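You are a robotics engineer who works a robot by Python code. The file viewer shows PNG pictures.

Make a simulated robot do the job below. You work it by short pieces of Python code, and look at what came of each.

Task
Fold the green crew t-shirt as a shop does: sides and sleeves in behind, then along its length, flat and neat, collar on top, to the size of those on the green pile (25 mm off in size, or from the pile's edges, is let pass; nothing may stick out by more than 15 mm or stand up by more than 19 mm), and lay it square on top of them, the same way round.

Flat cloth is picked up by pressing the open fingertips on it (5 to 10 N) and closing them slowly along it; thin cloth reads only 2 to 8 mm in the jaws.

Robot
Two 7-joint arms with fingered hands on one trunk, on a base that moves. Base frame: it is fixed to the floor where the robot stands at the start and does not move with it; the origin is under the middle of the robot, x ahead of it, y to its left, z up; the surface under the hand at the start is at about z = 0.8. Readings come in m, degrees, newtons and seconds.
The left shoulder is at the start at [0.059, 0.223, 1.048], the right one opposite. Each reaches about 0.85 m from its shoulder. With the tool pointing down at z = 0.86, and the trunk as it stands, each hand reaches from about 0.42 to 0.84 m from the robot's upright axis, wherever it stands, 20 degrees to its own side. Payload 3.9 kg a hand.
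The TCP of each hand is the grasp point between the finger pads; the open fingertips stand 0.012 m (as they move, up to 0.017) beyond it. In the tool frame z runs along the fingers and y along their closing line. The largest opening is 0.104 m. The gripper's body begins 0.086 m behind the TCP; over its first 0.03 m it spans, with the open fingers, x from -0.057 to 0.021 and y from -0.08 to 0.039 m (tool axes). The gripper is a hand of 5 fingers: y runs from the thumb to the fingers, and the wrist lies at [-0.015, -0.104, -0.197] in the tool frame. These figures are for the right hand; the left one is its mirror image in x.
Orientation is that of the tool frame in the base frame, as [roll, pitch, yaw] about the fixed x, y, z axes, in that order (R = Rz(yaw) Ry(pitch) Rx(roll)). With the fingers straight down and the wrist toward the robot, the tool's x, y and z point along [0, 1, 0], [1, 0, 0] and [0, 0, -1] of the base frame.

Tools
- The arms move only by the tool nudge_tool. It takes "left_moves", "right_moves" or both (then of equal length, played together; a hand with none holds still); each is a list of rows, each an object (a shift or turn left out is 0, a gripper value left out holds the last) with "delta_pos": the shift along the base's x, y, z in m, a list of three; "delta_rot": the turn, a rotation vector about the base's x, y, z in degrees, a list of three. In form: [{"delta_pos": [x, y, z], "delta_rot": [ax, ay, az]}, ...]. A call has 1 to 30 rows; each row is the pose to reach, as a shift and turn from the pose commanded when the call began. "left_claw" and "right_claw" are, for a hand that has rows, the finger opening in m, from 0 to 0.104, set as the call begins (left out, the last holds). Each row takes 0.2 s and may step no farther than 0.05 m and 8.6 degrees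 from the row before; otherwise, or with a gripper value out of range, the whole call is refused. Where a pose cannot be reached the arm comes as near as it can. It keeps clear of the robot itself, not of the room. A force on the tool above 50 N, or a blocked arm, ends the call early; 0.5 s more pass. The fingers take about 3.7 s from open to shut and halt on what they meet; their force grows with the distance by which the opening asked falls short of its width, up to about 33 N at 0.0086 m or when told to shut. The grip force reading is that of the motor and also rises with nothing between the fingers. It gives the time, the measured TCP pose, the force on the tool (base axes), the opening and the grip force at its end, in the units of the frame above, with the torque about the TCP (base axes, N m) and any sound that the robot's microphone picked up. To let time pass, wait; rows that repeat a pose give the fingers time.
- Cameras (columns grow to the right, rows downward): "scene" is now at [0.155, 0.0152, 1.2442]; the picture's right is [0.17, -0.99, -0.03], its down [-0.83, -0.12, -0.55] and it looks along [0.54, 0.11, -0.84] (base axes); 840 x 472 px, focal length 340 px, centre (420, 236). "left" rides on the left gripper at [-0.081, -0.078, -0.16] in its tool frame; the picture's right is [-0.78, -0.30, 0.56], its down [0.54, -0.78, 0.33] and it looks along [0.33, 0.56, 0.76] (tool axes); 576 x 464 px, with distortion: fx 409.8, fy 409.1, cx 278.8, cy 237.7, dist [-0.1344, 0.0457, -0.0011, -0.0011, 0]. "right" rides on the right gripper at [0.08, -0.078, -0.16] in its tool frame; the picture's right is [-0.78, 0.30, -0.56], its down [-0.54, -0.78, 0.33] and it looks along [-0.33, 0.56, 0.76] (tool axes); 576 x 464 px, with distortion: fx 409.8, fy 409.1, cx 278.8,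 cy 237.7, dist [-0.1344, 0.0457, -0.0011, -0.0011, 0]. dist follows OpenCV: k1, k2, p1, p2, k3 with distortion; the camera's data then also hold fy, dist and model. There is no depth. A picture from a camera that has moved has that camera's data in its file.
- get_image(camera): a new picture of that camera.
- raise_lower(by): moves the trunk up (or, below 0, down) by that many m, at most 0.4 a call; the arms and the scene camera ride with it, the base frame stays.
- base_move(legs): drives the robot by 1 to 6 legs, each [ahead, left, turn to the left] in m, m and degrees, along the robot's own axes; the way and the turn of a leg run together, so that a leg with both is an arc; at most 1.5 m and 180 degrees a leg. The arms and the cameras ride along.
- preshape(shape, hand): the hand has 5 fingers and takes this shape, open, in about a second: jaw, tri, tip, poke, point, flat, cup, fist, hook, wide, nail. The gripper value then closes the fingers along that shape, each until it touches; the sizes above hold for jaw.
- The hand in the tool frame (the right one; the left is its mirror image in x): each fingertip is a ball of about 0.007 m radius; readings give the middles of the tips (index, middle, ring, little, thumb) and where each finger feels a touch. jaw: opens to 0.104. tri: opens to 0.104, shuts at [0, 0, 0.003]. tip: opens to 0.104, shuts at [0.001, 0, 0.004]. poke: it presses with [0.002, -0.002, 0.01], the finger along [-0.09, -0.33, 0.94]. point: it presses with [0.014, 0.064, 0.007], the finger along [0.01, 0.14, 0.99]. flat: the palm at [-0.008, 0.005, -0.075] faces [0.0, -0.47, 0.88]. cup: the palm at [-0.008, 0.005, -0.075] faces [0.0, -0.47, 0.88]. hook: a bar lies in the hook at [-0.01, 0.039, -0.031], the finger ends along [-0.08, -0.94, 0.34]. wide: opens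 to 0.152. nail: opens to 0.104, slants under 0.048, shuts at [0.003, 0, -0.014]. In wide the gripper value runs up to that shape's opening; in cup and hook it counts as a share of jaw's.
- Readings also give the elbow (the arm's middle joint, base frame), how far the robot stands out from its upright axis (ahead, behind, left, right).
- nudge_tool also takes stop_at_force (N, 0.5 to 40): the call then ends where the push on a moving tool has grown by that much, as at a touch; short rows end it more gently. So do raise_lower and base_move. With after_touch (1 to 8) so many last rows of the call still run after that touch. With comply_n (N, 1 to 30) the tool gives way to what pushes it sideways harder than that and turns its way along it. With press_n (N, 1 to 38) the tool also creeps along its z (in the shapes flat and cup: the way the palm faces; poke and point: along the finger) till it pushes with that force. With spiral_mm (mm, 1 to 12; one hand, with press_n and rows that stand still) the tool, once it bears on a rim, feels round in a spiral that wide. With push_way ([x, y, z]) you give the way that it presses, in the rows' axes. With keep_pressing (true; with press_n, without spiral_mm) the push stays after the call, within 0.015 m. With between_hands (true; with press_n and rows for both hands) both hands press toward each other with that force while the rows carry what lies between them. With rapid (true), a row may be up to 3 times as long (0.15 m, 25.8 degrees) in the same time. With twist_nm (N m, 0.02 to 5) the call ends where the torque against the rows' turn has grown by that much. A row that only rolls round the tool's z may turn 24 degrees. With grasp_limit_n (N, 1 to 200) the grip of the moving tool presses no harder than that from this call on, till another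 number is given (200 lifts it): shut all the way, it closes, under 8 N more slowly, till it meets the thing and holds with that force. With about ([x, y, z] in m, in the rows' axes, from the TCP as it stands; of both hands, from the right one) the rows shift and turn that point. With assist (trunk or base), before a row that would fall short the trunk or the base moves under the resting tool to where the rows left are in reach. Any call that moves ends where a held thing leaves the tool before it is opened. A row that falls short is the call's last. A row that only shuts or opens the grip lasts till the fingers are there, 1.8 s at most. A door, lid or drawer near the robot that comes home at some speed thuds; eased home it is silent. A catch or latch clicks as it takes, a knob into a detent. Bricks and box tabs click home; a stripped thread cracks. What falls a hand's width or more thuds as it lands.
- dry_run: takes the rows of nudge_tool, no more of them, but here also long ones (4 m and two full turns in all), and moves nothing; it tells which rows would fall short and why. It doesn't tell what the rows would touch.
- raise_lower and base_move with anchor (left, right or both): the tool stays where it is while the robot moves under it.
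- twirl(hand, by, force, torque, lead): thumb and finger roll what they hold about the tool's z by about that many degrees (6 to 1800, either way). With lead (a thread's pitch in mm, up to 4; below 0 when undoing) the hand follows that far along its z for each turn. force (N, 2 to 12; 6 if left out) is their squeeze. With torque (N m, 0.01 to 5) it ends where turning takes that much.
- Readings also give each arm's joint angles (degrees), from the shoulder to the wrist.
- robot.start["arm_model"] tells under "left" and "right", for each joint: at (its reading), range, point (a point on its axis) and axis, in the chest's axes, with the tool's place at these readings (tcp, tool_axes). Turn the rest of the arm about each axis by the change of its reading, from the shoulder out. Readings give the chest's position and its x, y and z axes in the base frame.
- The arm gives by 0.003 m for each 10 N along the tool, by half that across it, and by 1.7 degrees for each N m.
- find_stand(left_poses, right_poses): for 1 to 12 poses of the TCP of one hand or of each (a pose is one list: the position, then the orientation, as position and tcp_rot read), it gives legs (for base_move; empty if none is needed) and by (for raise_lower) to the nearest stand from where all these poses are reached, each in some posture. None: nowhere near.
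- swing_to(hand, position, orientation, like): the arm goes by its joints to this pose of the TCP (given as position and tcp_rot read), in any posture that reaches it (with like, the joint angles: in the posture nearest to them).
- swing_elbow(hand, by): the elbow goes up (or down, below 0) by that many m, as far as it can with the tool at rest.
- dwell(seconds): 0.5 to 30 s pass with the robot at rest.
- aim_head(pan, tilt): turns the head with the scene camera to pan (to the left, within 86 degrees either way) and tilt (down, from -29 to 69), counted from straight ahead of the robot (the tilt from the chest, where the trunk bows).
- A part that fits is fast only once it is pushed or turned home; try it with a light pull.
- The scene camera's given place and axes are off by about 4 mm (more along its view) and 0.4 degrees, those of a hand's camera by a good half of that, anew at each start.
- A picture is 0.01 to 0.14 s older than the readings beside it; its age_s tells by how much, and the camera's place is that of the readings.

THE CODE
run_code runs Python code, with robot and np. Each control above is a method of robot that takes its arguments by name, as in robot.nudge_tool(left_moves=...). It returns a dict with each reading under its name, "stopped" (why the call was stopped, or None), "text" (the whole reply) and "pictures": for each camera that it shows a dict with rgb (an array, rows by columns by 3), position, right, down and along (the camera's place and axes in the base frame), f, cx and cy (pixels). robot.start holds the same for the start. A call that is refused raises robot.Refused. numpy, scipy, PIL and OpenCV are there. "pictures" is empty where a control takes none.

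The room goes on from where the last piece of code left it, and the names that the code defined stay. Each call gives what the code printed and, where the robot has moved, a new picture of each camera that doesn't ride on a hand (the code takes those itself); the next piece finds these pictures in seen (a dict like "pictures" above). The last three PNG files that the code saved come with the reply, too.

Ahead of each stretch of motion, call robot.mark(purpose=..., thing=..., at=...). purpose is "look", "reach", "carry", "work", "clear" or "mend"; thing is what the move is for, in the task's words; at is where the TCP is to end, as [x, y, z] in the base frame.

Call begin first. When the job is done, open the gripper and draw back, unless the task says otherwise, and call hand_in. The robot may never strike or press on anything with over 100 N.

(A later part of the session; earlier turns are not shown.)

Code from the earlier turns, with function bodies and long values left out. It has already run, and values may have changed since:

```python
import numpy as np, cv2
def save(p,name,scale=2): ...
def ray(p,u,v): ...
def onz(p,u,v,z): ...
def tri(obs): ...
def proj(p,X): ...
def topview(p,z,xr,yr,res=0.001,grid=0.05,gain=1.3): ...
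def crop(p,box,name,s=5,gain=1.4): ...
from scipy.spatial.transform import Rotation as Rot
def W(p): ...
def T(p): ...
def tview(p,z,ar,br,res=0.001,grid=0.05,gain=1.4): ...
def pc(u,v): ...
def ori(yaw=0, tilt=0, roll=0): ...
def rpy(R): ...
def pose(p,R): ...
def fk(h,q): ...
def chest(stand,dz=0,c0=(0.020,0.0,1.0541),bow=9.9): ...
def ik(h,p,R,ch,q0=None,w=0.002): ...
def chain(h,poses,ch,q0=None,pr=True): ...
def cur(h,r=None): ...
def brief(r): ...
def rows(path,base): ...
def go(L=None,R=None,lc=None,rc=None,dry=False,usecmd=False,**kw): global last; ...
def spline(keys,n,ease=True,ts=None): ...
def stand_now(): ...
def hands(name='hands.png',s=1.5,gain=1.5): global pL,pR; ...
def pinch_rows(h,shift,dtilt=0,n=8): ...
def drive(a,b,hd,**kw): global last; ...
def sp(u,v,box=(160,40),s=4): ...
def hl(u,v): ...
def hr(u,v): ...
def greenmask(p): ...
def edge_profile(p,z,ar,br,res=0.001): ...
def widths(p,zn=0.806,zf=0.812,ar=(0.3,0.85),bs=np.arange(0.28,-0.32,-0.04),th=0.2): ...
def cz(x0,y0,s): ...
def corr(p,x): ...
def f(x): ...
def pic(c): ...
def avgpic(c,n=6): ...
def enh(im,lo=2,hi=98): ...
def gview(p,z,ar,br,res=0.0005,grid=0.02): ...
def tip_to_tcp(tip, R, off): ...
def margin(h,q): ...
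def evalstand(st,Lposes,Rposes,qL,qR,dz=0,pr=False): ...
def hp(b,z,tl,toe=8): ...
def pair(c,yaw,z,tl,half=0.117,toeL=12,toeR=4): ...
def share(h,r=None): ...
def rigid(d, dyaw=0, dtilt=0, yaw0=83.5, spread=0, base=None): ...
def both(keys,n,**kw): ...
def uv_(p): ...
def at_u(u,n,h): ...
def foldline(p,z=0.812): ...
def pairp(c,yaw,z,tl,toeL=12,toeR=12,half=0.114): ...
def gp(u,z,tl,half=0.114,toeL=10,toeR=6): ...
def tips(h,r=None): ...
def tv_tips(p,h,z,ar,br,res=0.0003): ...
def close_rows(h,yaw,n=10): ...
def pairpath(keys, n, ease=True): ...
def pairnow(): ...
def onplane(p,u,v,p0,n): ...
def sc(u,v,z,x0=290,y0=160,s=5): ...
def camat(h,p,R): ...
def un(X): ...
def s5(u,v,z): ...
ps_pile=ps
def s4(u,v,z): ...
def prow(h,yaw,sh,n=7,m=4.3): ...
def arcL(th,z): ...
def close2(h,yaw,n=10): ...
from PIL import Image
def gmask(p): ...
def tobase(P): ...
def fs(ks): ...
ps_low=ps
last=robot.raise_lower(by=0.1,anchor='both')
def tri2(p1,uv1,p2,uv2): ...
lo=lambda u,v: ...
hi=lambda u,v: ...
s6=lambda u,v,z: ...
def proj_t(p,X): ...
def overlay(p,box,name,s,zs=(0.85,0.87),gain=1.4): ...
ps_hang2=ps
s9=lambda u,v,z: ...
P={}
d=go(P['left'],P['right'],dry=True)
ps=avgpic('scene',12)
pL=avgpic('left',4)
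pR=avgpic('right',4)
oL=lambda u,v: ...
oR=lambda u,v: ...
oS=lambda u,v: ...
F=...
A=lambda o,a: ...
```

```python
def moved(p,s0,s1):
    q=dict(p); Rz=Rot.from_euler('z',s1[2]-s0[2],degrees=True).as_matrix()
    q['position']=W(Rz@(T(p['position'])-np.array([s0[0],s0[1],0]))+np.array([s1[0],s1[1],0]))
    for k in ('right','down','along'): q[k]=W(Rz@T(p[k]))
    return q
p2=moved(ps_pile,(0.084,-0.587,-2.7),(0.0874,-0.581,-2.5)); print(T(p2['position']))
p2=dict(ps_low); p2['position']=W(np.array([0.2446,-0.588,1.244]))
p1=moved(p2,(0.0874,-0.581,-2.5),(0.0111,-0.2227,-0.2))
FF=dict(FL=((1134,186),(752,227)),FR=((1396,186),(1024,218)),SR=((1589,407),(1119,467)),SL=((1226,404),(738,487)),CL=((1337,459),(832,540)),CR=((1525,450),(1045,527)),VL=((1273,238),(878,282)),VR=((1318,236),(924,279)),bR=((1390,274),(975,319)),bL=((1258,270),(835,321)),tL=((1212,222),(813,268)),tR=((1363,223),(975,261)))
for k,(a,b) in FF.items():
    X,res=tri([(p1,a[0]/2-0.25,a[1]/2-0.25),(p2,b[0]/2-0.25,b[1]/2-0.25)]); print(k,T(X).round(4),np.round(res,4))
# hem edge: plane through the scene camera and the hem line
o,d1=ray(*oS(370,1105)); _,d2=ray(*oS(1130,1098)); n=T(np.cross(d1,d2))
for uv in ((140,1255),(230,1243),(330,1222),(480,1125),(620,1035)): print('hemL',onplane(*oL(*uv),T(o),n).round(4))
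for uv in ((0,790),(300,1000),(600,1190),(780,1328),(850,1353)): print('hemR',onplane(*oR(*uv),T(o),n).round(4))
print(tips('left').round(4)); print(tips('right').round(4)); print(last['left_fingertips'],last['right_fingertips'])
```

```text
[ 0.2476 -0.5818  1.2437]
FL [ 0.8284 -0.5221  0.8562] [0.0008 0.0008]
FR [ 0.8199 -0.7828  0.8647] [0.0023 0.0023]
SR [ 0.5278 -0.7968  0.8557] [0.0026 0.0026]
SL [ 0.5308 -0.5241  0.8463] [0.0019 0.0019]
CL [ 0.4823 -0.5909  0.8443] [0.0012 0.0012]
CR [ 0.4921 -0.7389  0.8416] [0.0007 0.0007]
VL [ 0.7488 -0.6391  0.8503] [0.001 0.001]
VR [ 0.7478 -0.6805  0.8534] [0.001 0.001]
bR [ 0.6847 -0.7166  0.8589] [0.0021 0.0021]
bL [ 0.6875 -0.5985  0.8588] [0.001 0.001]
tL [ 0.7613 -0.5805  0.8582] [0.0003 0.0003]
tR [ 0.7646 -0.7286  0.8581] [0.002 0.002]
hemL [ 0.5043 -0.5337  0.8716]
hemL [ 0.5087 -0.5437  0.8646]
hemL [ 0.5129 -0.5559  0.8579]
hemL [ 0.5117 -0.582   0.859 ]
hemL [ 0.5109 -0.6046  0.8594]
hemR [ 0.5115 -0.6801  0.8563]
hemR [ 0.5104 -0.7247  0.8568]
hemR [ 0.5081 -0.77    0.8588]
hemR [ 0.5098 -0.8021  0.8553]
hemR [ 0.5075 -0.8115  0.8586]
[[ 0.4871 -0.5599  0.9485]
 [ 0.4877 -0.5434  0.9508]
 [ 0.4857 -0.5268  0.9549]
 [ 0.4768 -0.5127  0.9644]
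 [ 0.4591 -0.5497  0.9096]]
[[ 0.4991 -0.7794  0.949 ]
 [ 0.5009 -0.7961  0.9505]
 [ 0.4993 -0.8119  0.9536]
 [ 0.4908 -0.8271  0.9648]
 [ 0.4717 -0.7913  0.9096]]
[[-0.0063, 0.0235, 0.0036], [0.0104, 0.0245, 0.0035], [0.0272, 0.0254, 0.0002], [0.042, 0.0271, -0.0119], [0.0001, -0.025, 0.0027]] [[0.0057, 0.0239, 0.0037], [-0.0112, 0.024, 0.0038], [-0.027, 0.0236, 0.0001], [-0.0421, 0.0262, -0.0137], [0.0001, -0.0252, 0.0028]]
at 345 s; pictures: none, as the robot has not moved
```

```python
robot.mark(purpose='mend',thing='green crew t-shirt',at=list(W(np.array([0.56,-0.672,0.895]))))
RL,RR=cur('left')[1],cur('right')[1]
def th2tcp(t,Rm,w): return np.array(t)-T(Rm@np.array([0,-(w/2+0.0077),0.0028]))
wl,wr=0.06,0.052
TL=[(0.482,-0.546,0.872),(0.501,-0.542,0.8525),(0.516,-0.542,0.856),(0.529,-0.542,0.863),(0.542,-0.542,0.868)]
TR=[(0.485,-0.802,0.868),(0.501,-0.807,0.846),(0.517,-0.807,0.850),(0.532,-0.804,0.862),(0.546,-0.802,0.868)]
ts=[0,0.30,0.52,0.68,0.84,1]
L=spline([cur('left')]+[(th2tcp(t,RL,wl),RL) for t in TL],12,ease=False,ts=ts)
R=spline([cur('right')]+[(th2tcp(t,RR,wr),RR) for t in TR],12,ease=False,ts=ts)
for l,r_ in zip(L,R): print((l[0]-th2tcp((0,0,0),RL,wl)).round(4),(r_[0]-th2tcp((0,0,0),RR,wr)).round(4))
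d=go(L,R,dry=True)
if 'short' not in d['text']:
    go(L,R,lc=wl,rc=wr)
    print(tips('left').round(4)); print(tips('right').round(4))
ps=avgpic('scene',4)
overlay(ps,(330,140,600,350),'o.png',6,zs=(0.872,))
hands()
```

```text
[ 0.4607 -0.5484  0.8923] [ 0.4719 -0.7952  0.8934]
[ 0.4693 -0.5478  0.8851] [ 0.4769 -0.7979  0.884 ]
[ 0.4774 -0.5468  0.8772] [ 0.4819 -0.8005  0.8742]
[ 0.4849 -0.5453  0.8683] [ 0.4871 -0.803   0.8638]
[ 0.492  -0.5436  0.8594] [ 0.4927 -0.8051  0.8538]
[ 0.4992 -0.5422  0.8532] [ 0.4992 -0.8067  0.8469]
[ 0.507  -0.5418  0.8524] [ 0.5071 -0.8075  0.8455]
[ 0.5148 -0.542   0.8554] [ 0.5157 -0.8072  0.8491]
[ 0.5219 -0.5421  0.8592] [ 0.5238 -0.8058  0.8553]
[ 0.5285 -0.542   0.8627] [ 0.5314 -0.8041  0.8616]
[ 0.5352 -0.542   0.8656] [ 0.5388 -0.8029  0.8656]
[ 0.542 -0.542  0.868] [ 0.546 -0.802  0.868]
every row is in reach
left fingertips at the last pose, as now bent (base frame): [[0.672, -0.435, 0.917], [0.669, -0.418, 0.919], [0.663, -0.403, 0.923], [0.652, -0.391, 0.933], [0.642, -0.431, 0.878]]
right fingertips at the last pose, as now bent (base frame): [[0.716, -0.666, 0.914], [0.721, -0.682, 0.915], [0.723, -0.698, 0.919], [0.717, -0.714, 0.929], [0.692, -0.683, 0.874]]
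t 347.6 stopped None
  left [ 0.5621 -0.545   0.9003] yaw,tilt,roll [-8.  55.4  9. ] F [0.  0.2 0.5] w 0.0608 gf 0.1 q [ 44  29 -86 118 -50 -88  84]
  right [ 0.5631 -0.7972  0.8971] yaw,tilt,roll [13.5 55.7 -9.1] F [ 0.4 -0.1  1. ] w 0.0523 gf 0.1 q [ 44  60 -84 122 -54 -61 106]
  | left joints allow a turn about the tool's z of: [220.0, -100.0]
  | right joints allow a turn about the tool's z of: [150.0, -100.0]
[[ 0.5862 -0.5532  0.928 ]
 [ 0.5869 -0.5366  0.9294]
 [ 0.5826 -0.5218  0.9334]
 [ 0.5743 -0.507   0.9431]
 [ 0.5434 -0.5423  0.8683]]
[[ 0.5836 -0.7866  0.9212]
 [ 0.5859 -0.8043  0.9235]
 [ 0.5831 -0.8194  0.9265]
 [ 0.5764 -0.8338  0.9364]
 [ 0.5469 -0.8016  0.867 ]]
at 348 s; pictures: scene, o.png, hands.png
```

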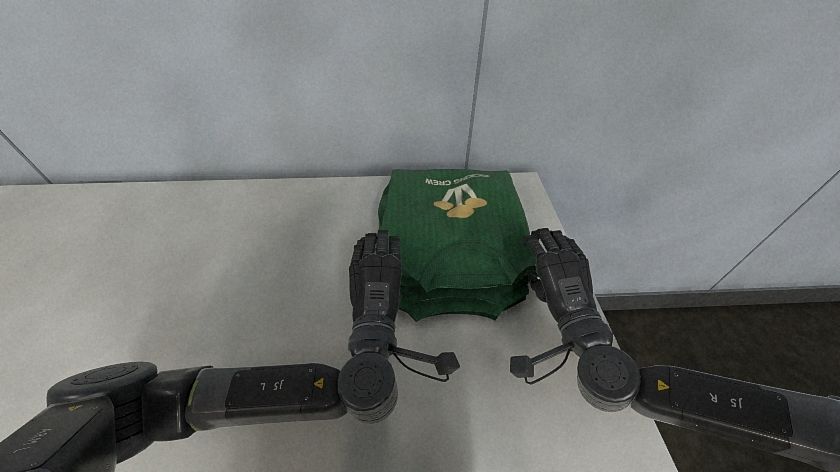

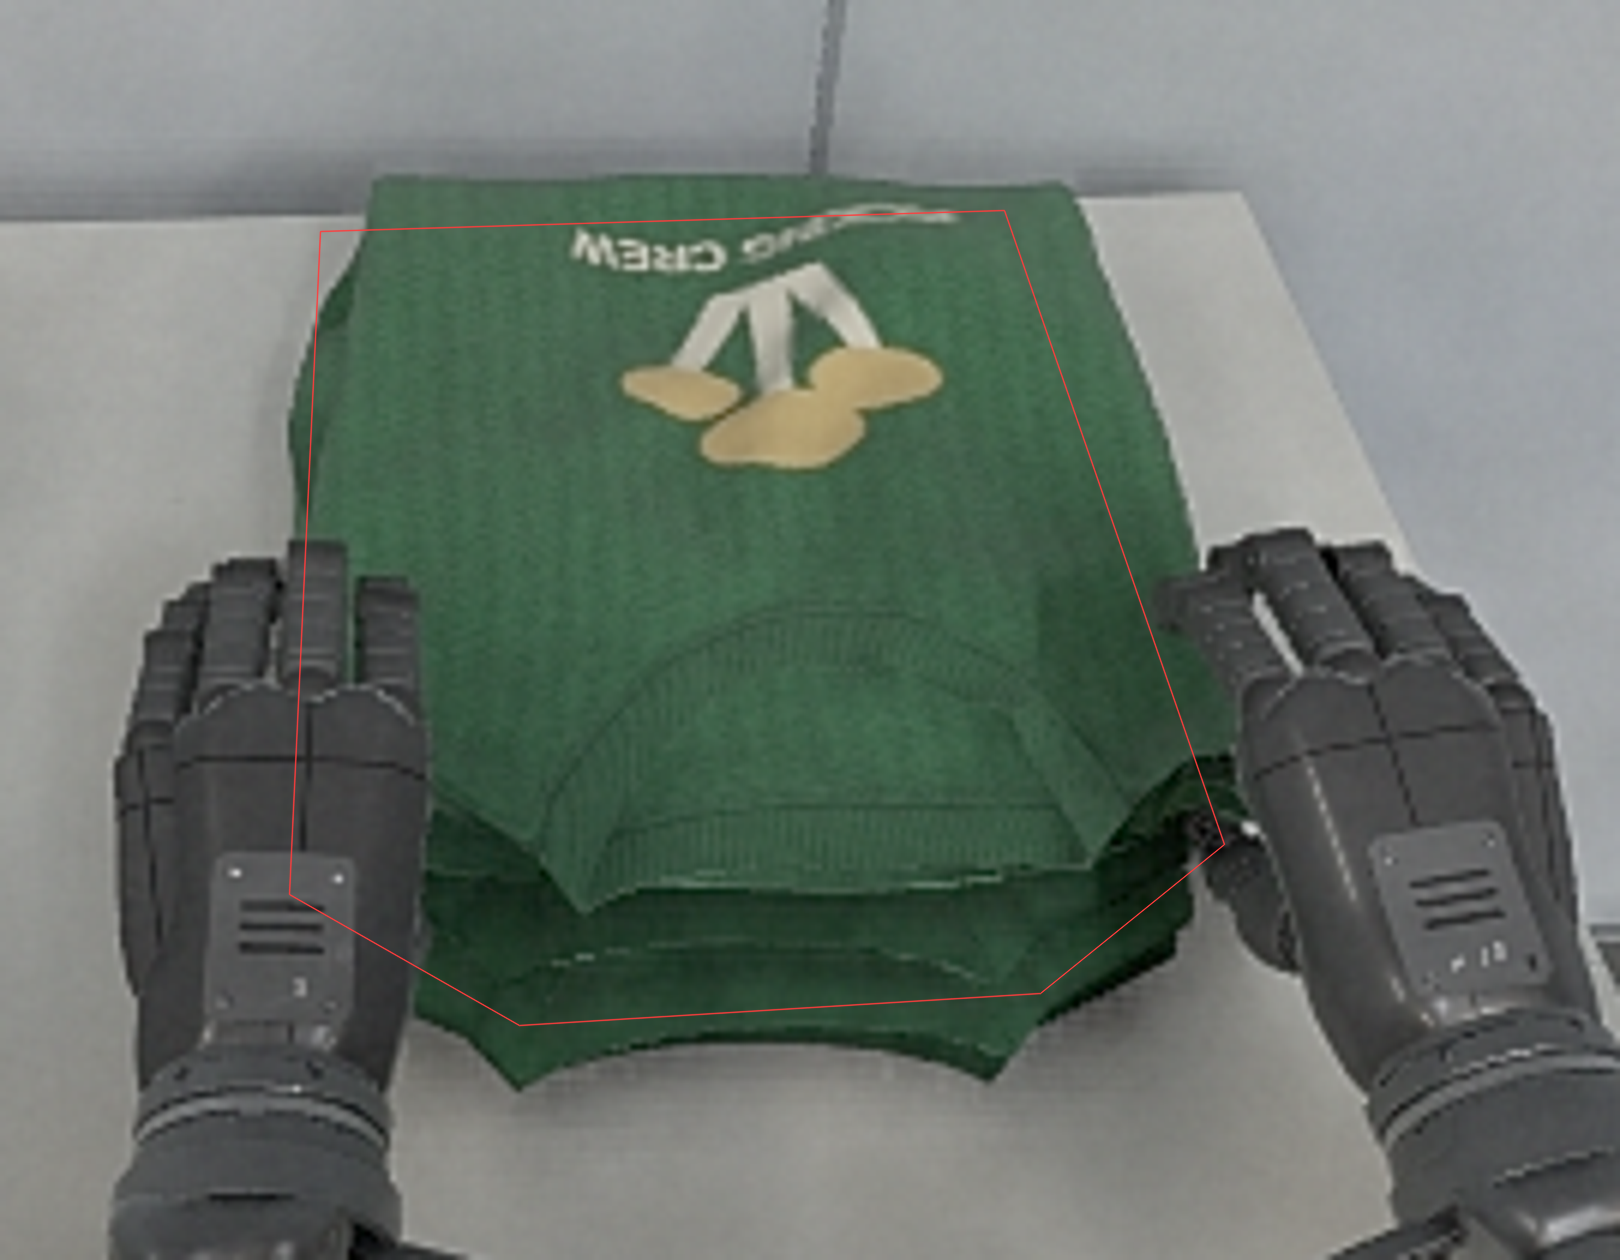

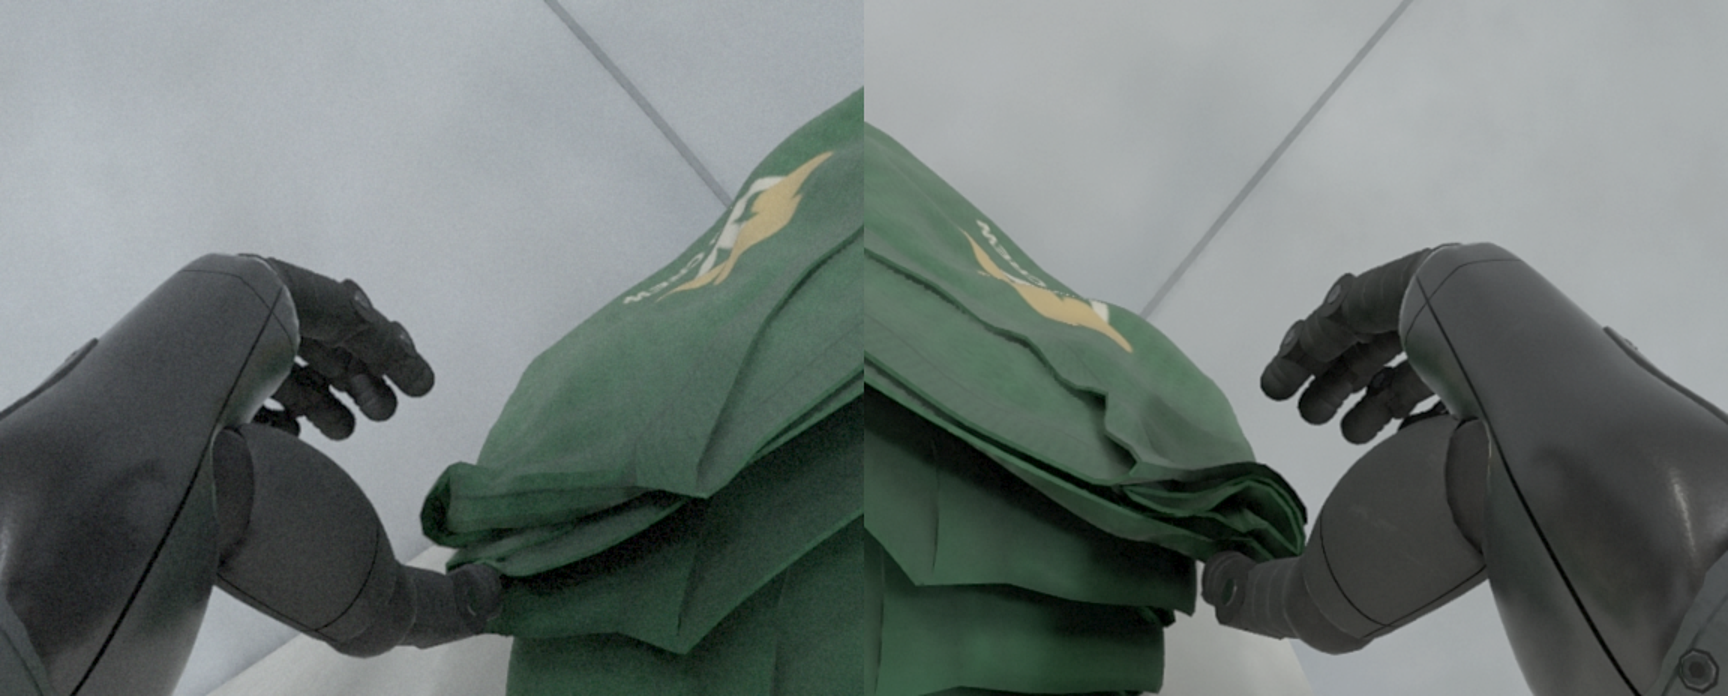

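```python
ps_before=None
ps=avgpic('scene',12); pL=avgpic('left',4); pR=avgpic('right',4)
crop(pL,(260,200,576,464),'cl.png',5,gain=2.2); crop(pR,(0,200,316,464),'cr.png',5,gain=2.2)
crop(ps,(380,250,560,335),'cs.png',9,gain=2.4)
print(last['text'])
```

```text
time_s: 347.6
left_position: [0.6543, -0.43, 0.9003]
left_tcp_rot: [124.3, -5.1, 100.2]
left_ft_force: [0.0, 0.2, 0.5]
left_moment: [-0.02, 0.09, -0.03]
left_grip_width: 0.0608
left_grip_force: 0.1
left_shape: jaw
left_fingertips: [[-0.0055, 0.037, 0.004], [0.0112, 0.0372, 0.0045], [0.0262, 0.0369, -0.0007], [0.0418, 0.039, -0.0124], [-0.0004, -0.0371, 0.0026]]
left_joint angles: [43.6, 29.2, -85.6, 117.6, -49.9, -87.7, 83.6]
left_elbow: [0.356, -0.163, 0.934]
right_position: [0.7025, -0.6776, 0.8971]
right_tcp_rot: [124.0, 5.1, 106.8]
right_ft_force: [0.4, 0.0, 1.0]
right_moment: [-0.05, 0.13, 0.01]
right_grip_width: 0.0523
right_grip_force: 0.1
right_shape: jaw
right_fingertips: [[0.0062, 0.0326, 0.004], [-0.0117, 0.0334, 0.0039], [-0.0267, 0.0323, -0.0006], [-0.0411, 0.0349, -0.0122], [0.0, -0.0343, 0.0032]]
right_joint angles: [43.7, 59.8, -83.6, 122.3, -54.3, -61.0, 105.7]
right_elbow: [0.407, -1.027, 1.021]
left joints allow a turn about the tool's z of: [220.0, -100.0]
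right joints allow a turn about the tool's z of: [150.0, -100.0]
trunk travel left (down, up): [-0.274, 0.118]
robot x, y, heading: [0.1948, -0.5544, 8.3]
stands out: [0.52, 0.38, 0.43, 0.56]
chest position: [0.1776, -0.5594, 1.159]
chest axes: [[0.9883, 0.1437, -0.0515], [-0.1439, 0.9896, 0.0009], [0.0511, 0.0066, 0.9987]]
head pan, tilt: [0.1, 43.9]
at 348 s; pictures: cl.png, cr.png, cs.png
```

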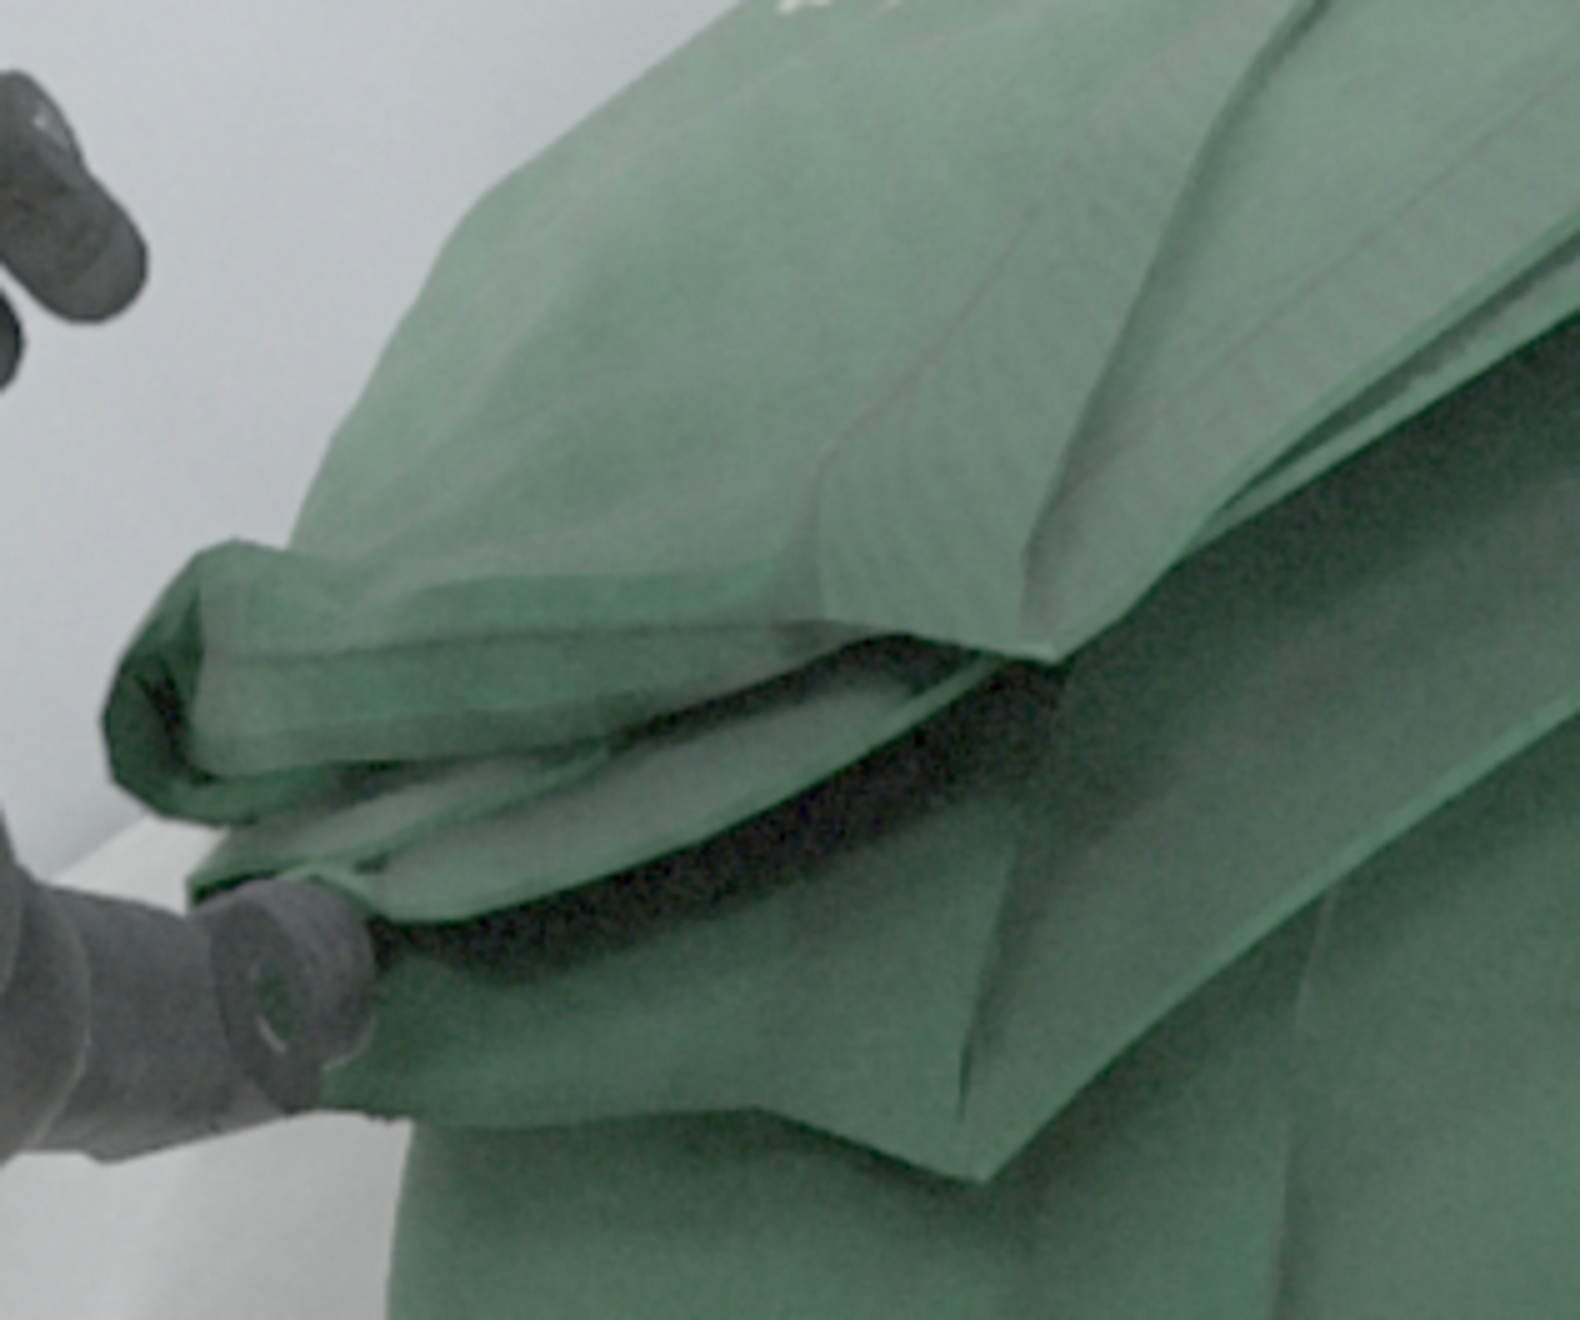

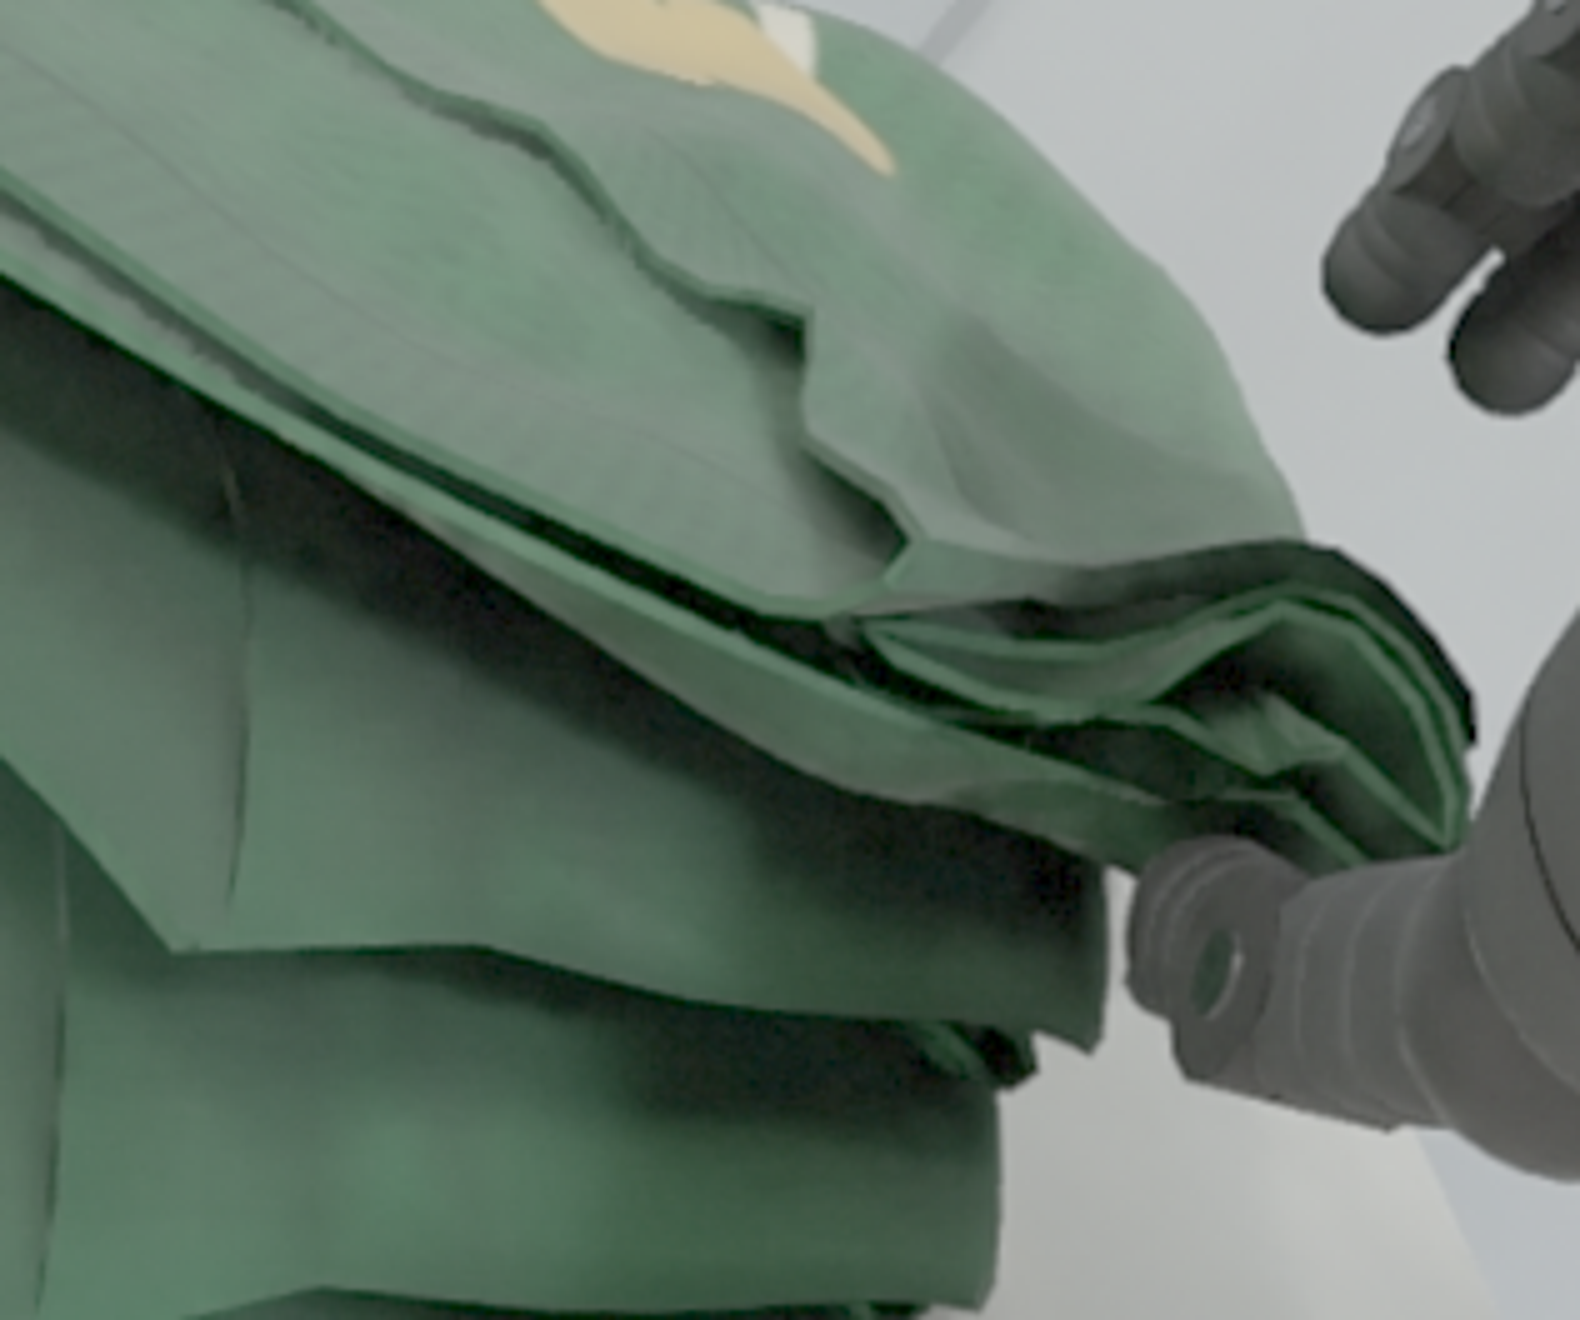

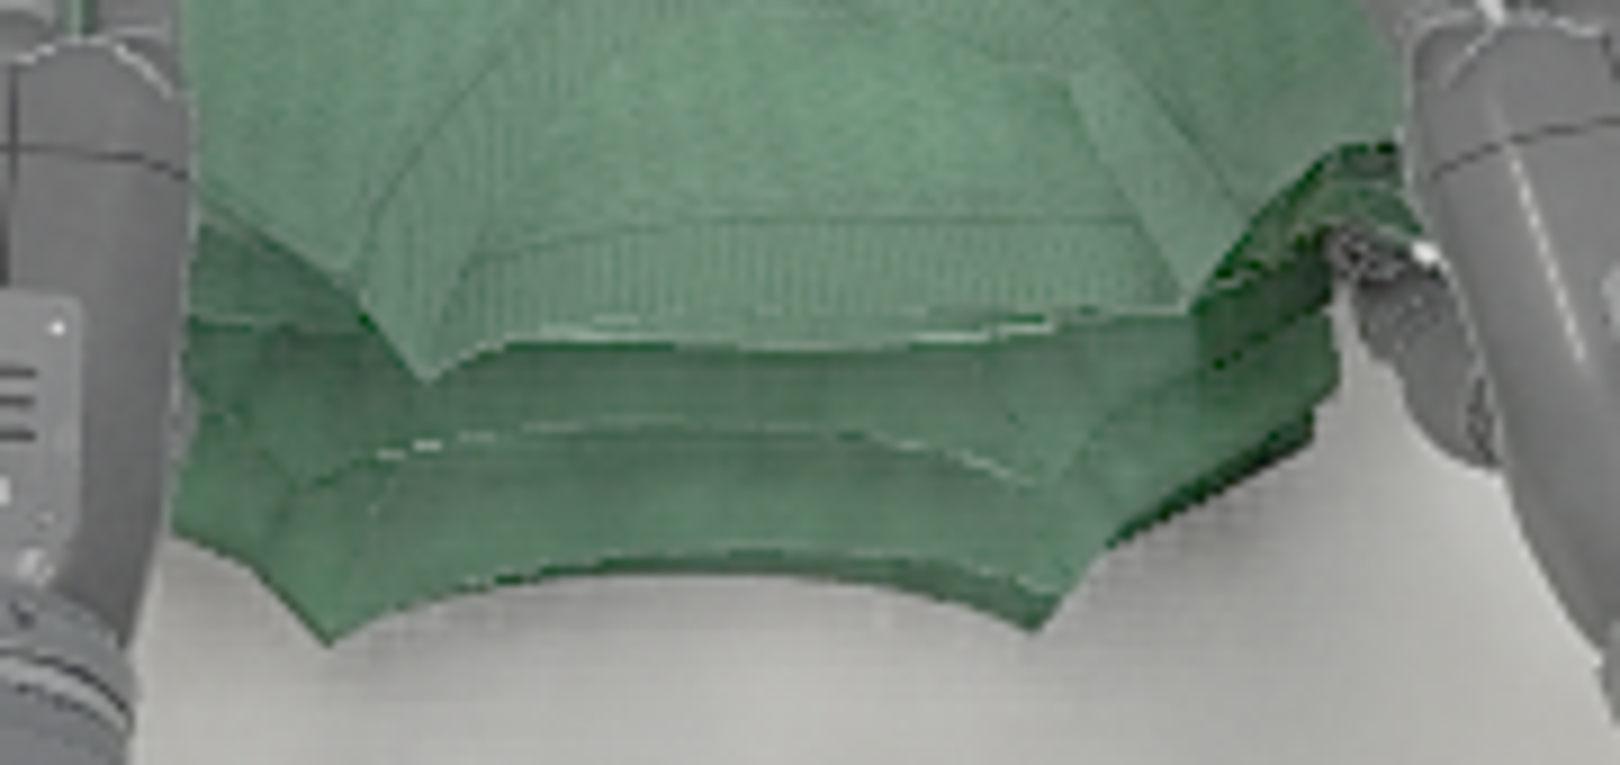

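```python
oL=lambda u,v:(pL,260+u/5-0.4,200+v/5-0.4); oR=lambda u,v:(pR,u/5-0.4,200+v/5-0.4); oS=lambda u,v:(ps,380+u/9-0.44,250+v/9-0.44)
for k,o in dict(CL=[oS(285,492),oL(980,1182)],CR=[oS(1035,490),oR(172,950)],myCL=[oS(428,385),oL(1052,660)],myCR=[oS(1185,305),oR(830,615)]).items():
    X,res=tri(o); print(k,T(X).round(4),np.round(res,4))
Z=lambda o,z:T(onz(*o,z)).round(4)
print('top CL',Z(oL(980,1182),0.8385),'CR',Z(oR(172,950),0.8376),'SR',Z(oR(1092,1052),0.851),'SL',Z(oL(322,1105),0.852))
print('bottom now',Z(oS(328,647),0.80),Z(oS(1035,632),0.80),'mid now',Z(oS(328,640),0.819),Z(oS(1058,598),0.819))
oH=lambda u,v:(ps_hang2,380+u/9-0.44,250+v/9-0.44)
crop(ps_hang2,(380,250,560,335),'cs0.png',9,gain=2.4)
Image.fromarray(np.vstack([np.array(Image.open('cs0.png')),np.array(Image.open('cs.png'))])).save('cmp.png')
print(T(ps_hang2['position']),T(ps['position']))
```

```text
CL [ 0.5151 -0.5846  0.8358] [0.0021 0.0021]
CR [ 0.5104 -0.7327  0.8352] [0.0004 0.0004]
myCL [ 0.5199 -0.6111  0.8633] [0.0002 0.0002]
myCR [ 0.5263 -0.7567  0.8742] [0.0015 0.0015]
top CL [ 0.5126 -0.5874  0.8385] CR [ 0.5068 -0.7331  0.8376] SR [ 0.5433 -0.7988  0.851 ] SL [ 0.5484 -0.5326  0.852 ]
bottom now [ 0.4994 -0.5908  0.8   ] [ 0.4984 -0.7359  0.8   ] mid now [ 0.4903 -0.5906  0.819 ] [ 0.4952 -0.7368  0.819 ]
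[ 0.187  -0.5857  1.3632] [ 0.1836 -0.5859  1.3632]
at 348 s; pictures: cs0.png, cmp.png
```

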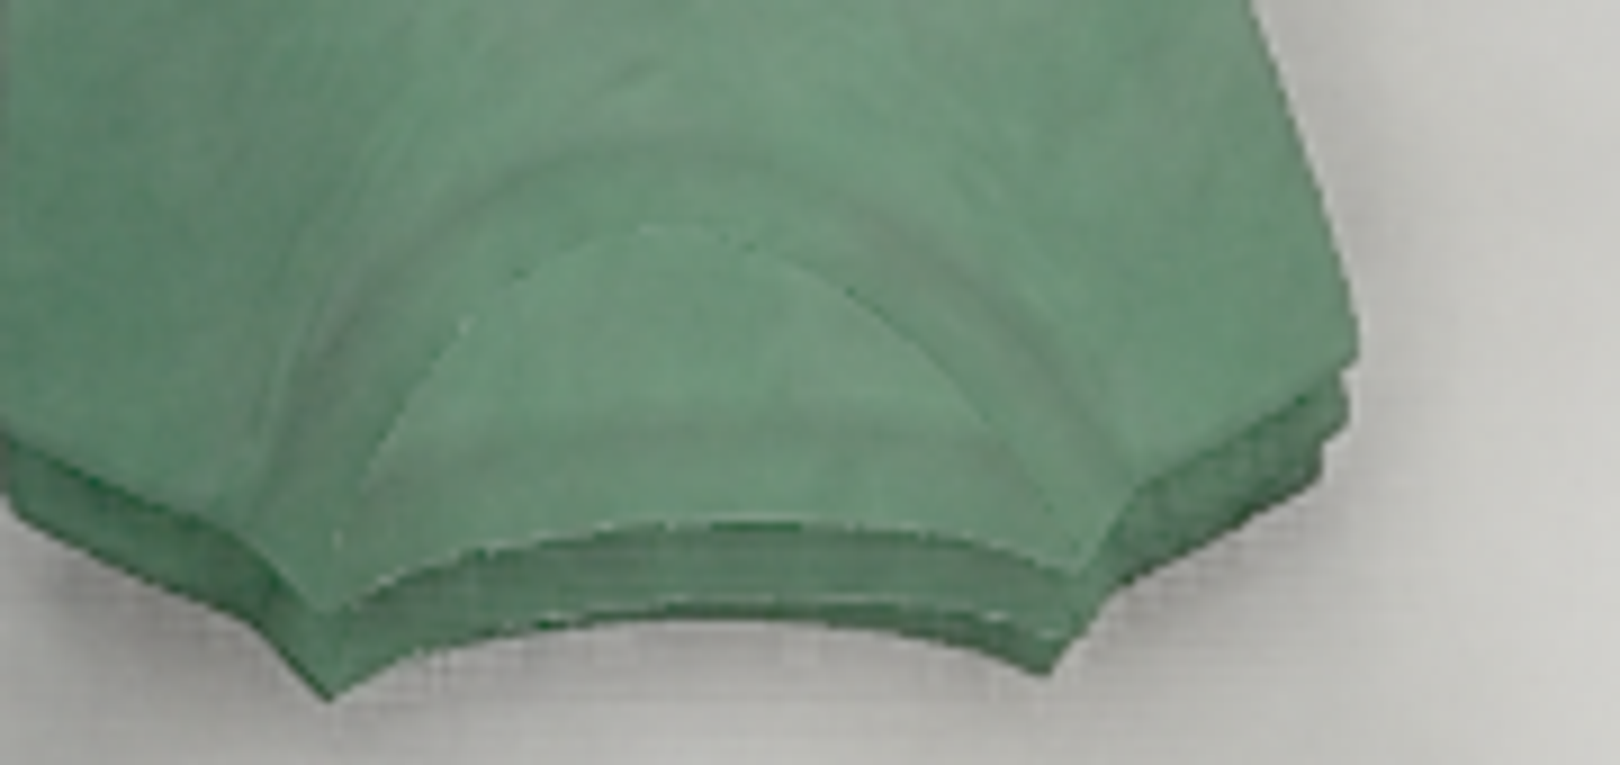

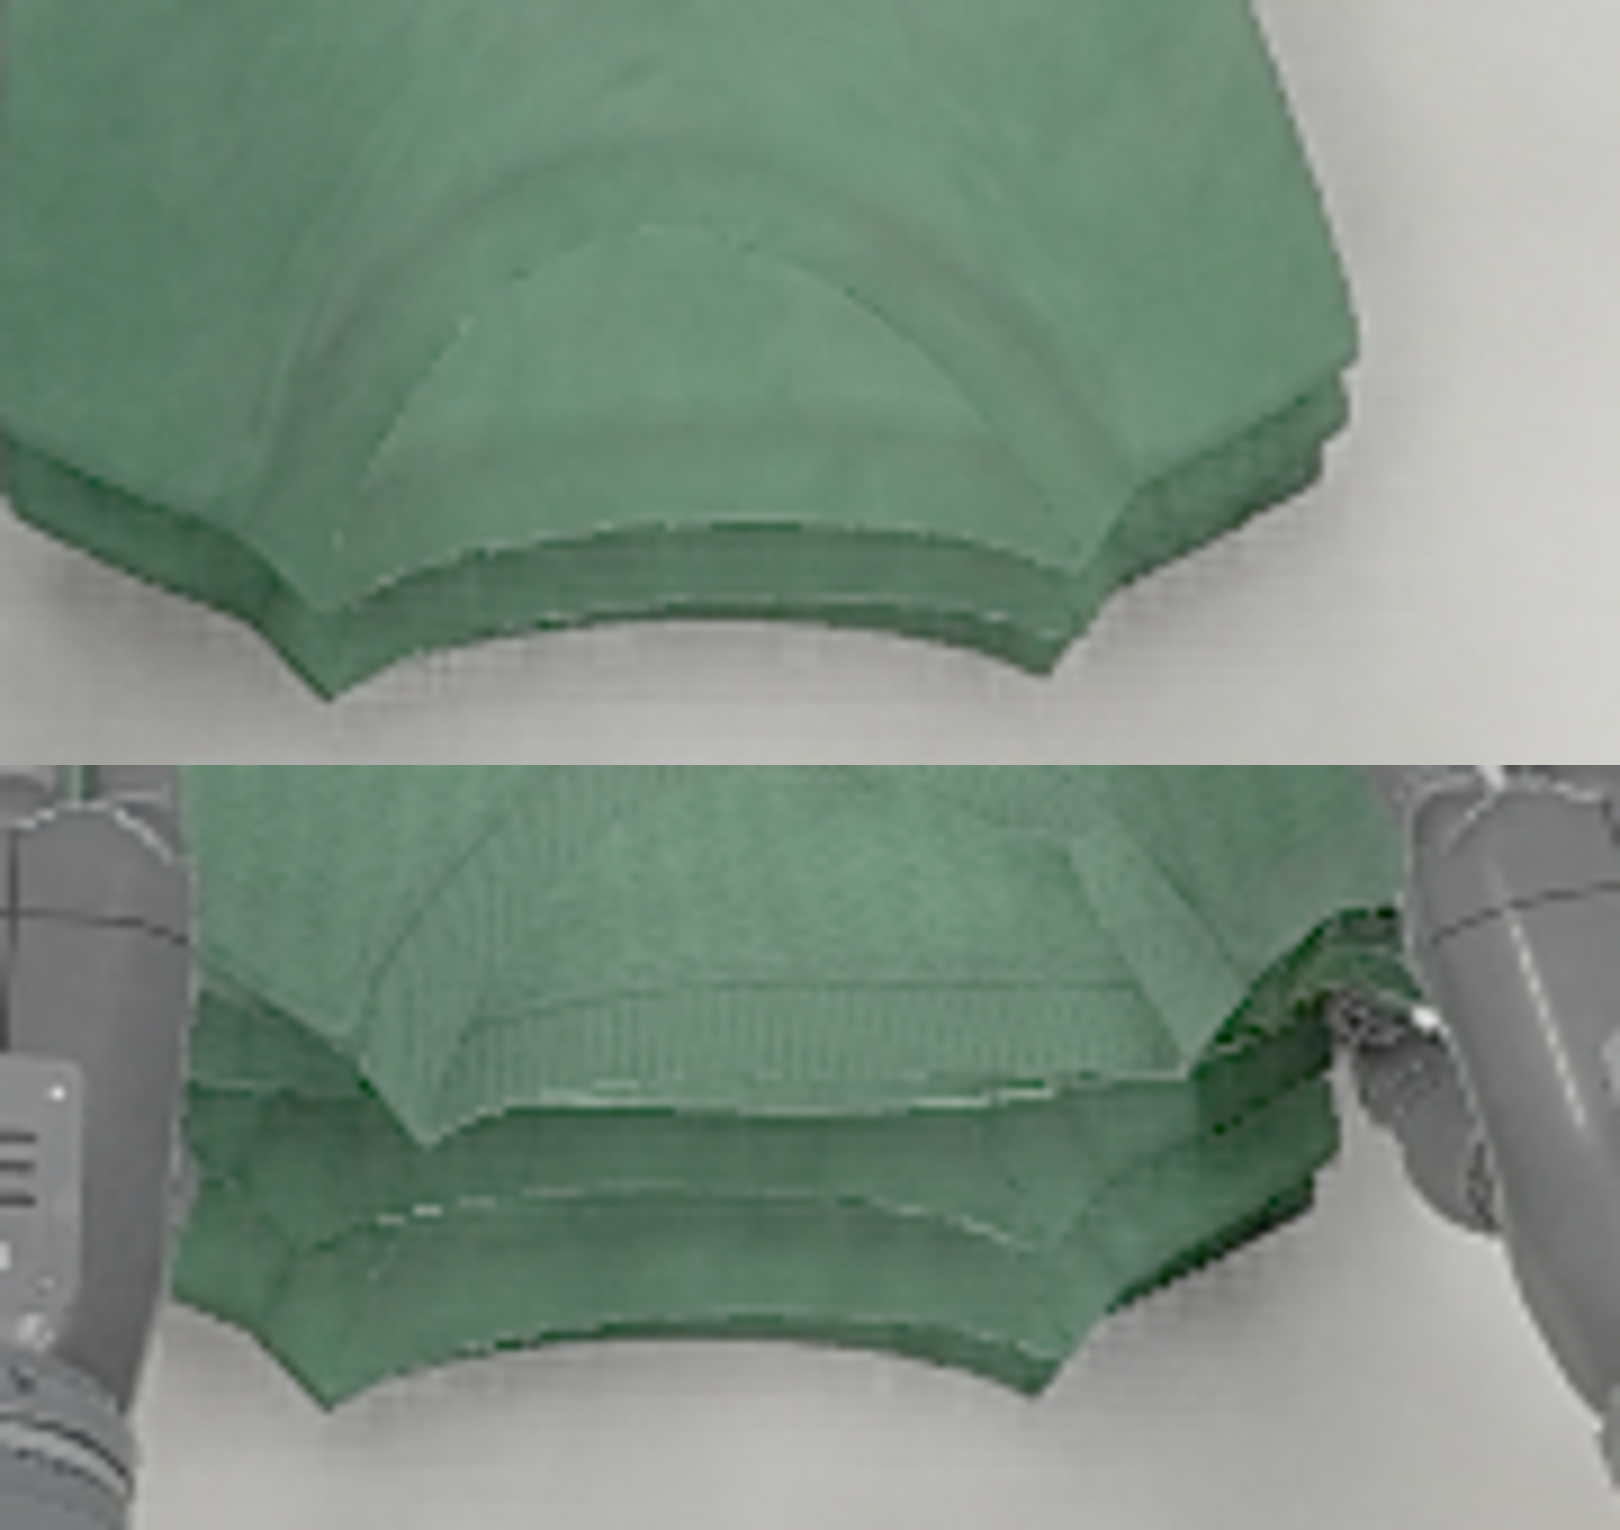

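```python
robot.mark(purpose='mend',thing='green crew t-shirt',at=list(W(np.array([0.59,-0.672,0.897]))))
pl,pr=cur('left')[0],cur('right')[0]
n=5
L=[(pl+np.array([0.032,-0.003,0.0])*(i/n),RL) for i in range(1,n+1)]
R=[(pr+np.array([0.024,-0.001,0.0])*(i/n),RR) for i in range(1,n+1)]
go(L,R)
print(tips('left')[4].round(4),tips('right')[4].round(4))
ps=avgpic('scene',4); pL=avgpic('left',3); pR=avgpic('right',3)
crop(pL,(220,200,576,464),'cl.png',4,gain=2.2); crop(pR,(0,200,356,464),'cr.png',4,gain=2.2)
overlay(ps,(330,140,600,350),'o.png',6,zs=(0.872,))
```

```text
t 349.3 stopped None
  left [ 0.5938 -0.5489  0.9004] yaw,tilt,roll [-8.  55.3  9. ] F [-0.2 -0.1  0.7] w 0.0612 gf 0.1 q [ 46  28 -84 113 -47 -84  85]
  right [ 0.5875 -0.7982  0.8966] yaw,tilt,roll [13.1 55.2 -8.6] F [0.3 0.1 1. ] w 0.0523 gf 0.0 q [ 46  58 -82 119 -52 -58 106]
  | left joints allow a turn about the tool's z of: [240.0, -100.0]
  | right joints allow a turn about the tool's z of: [160.0, -100.0]
[ 0.5751 -0.546   0.8672] [ 0.5711 -0.8025  0.8666]
at 349 s; pictures: scene, cl.png, cr.png, o.png
```

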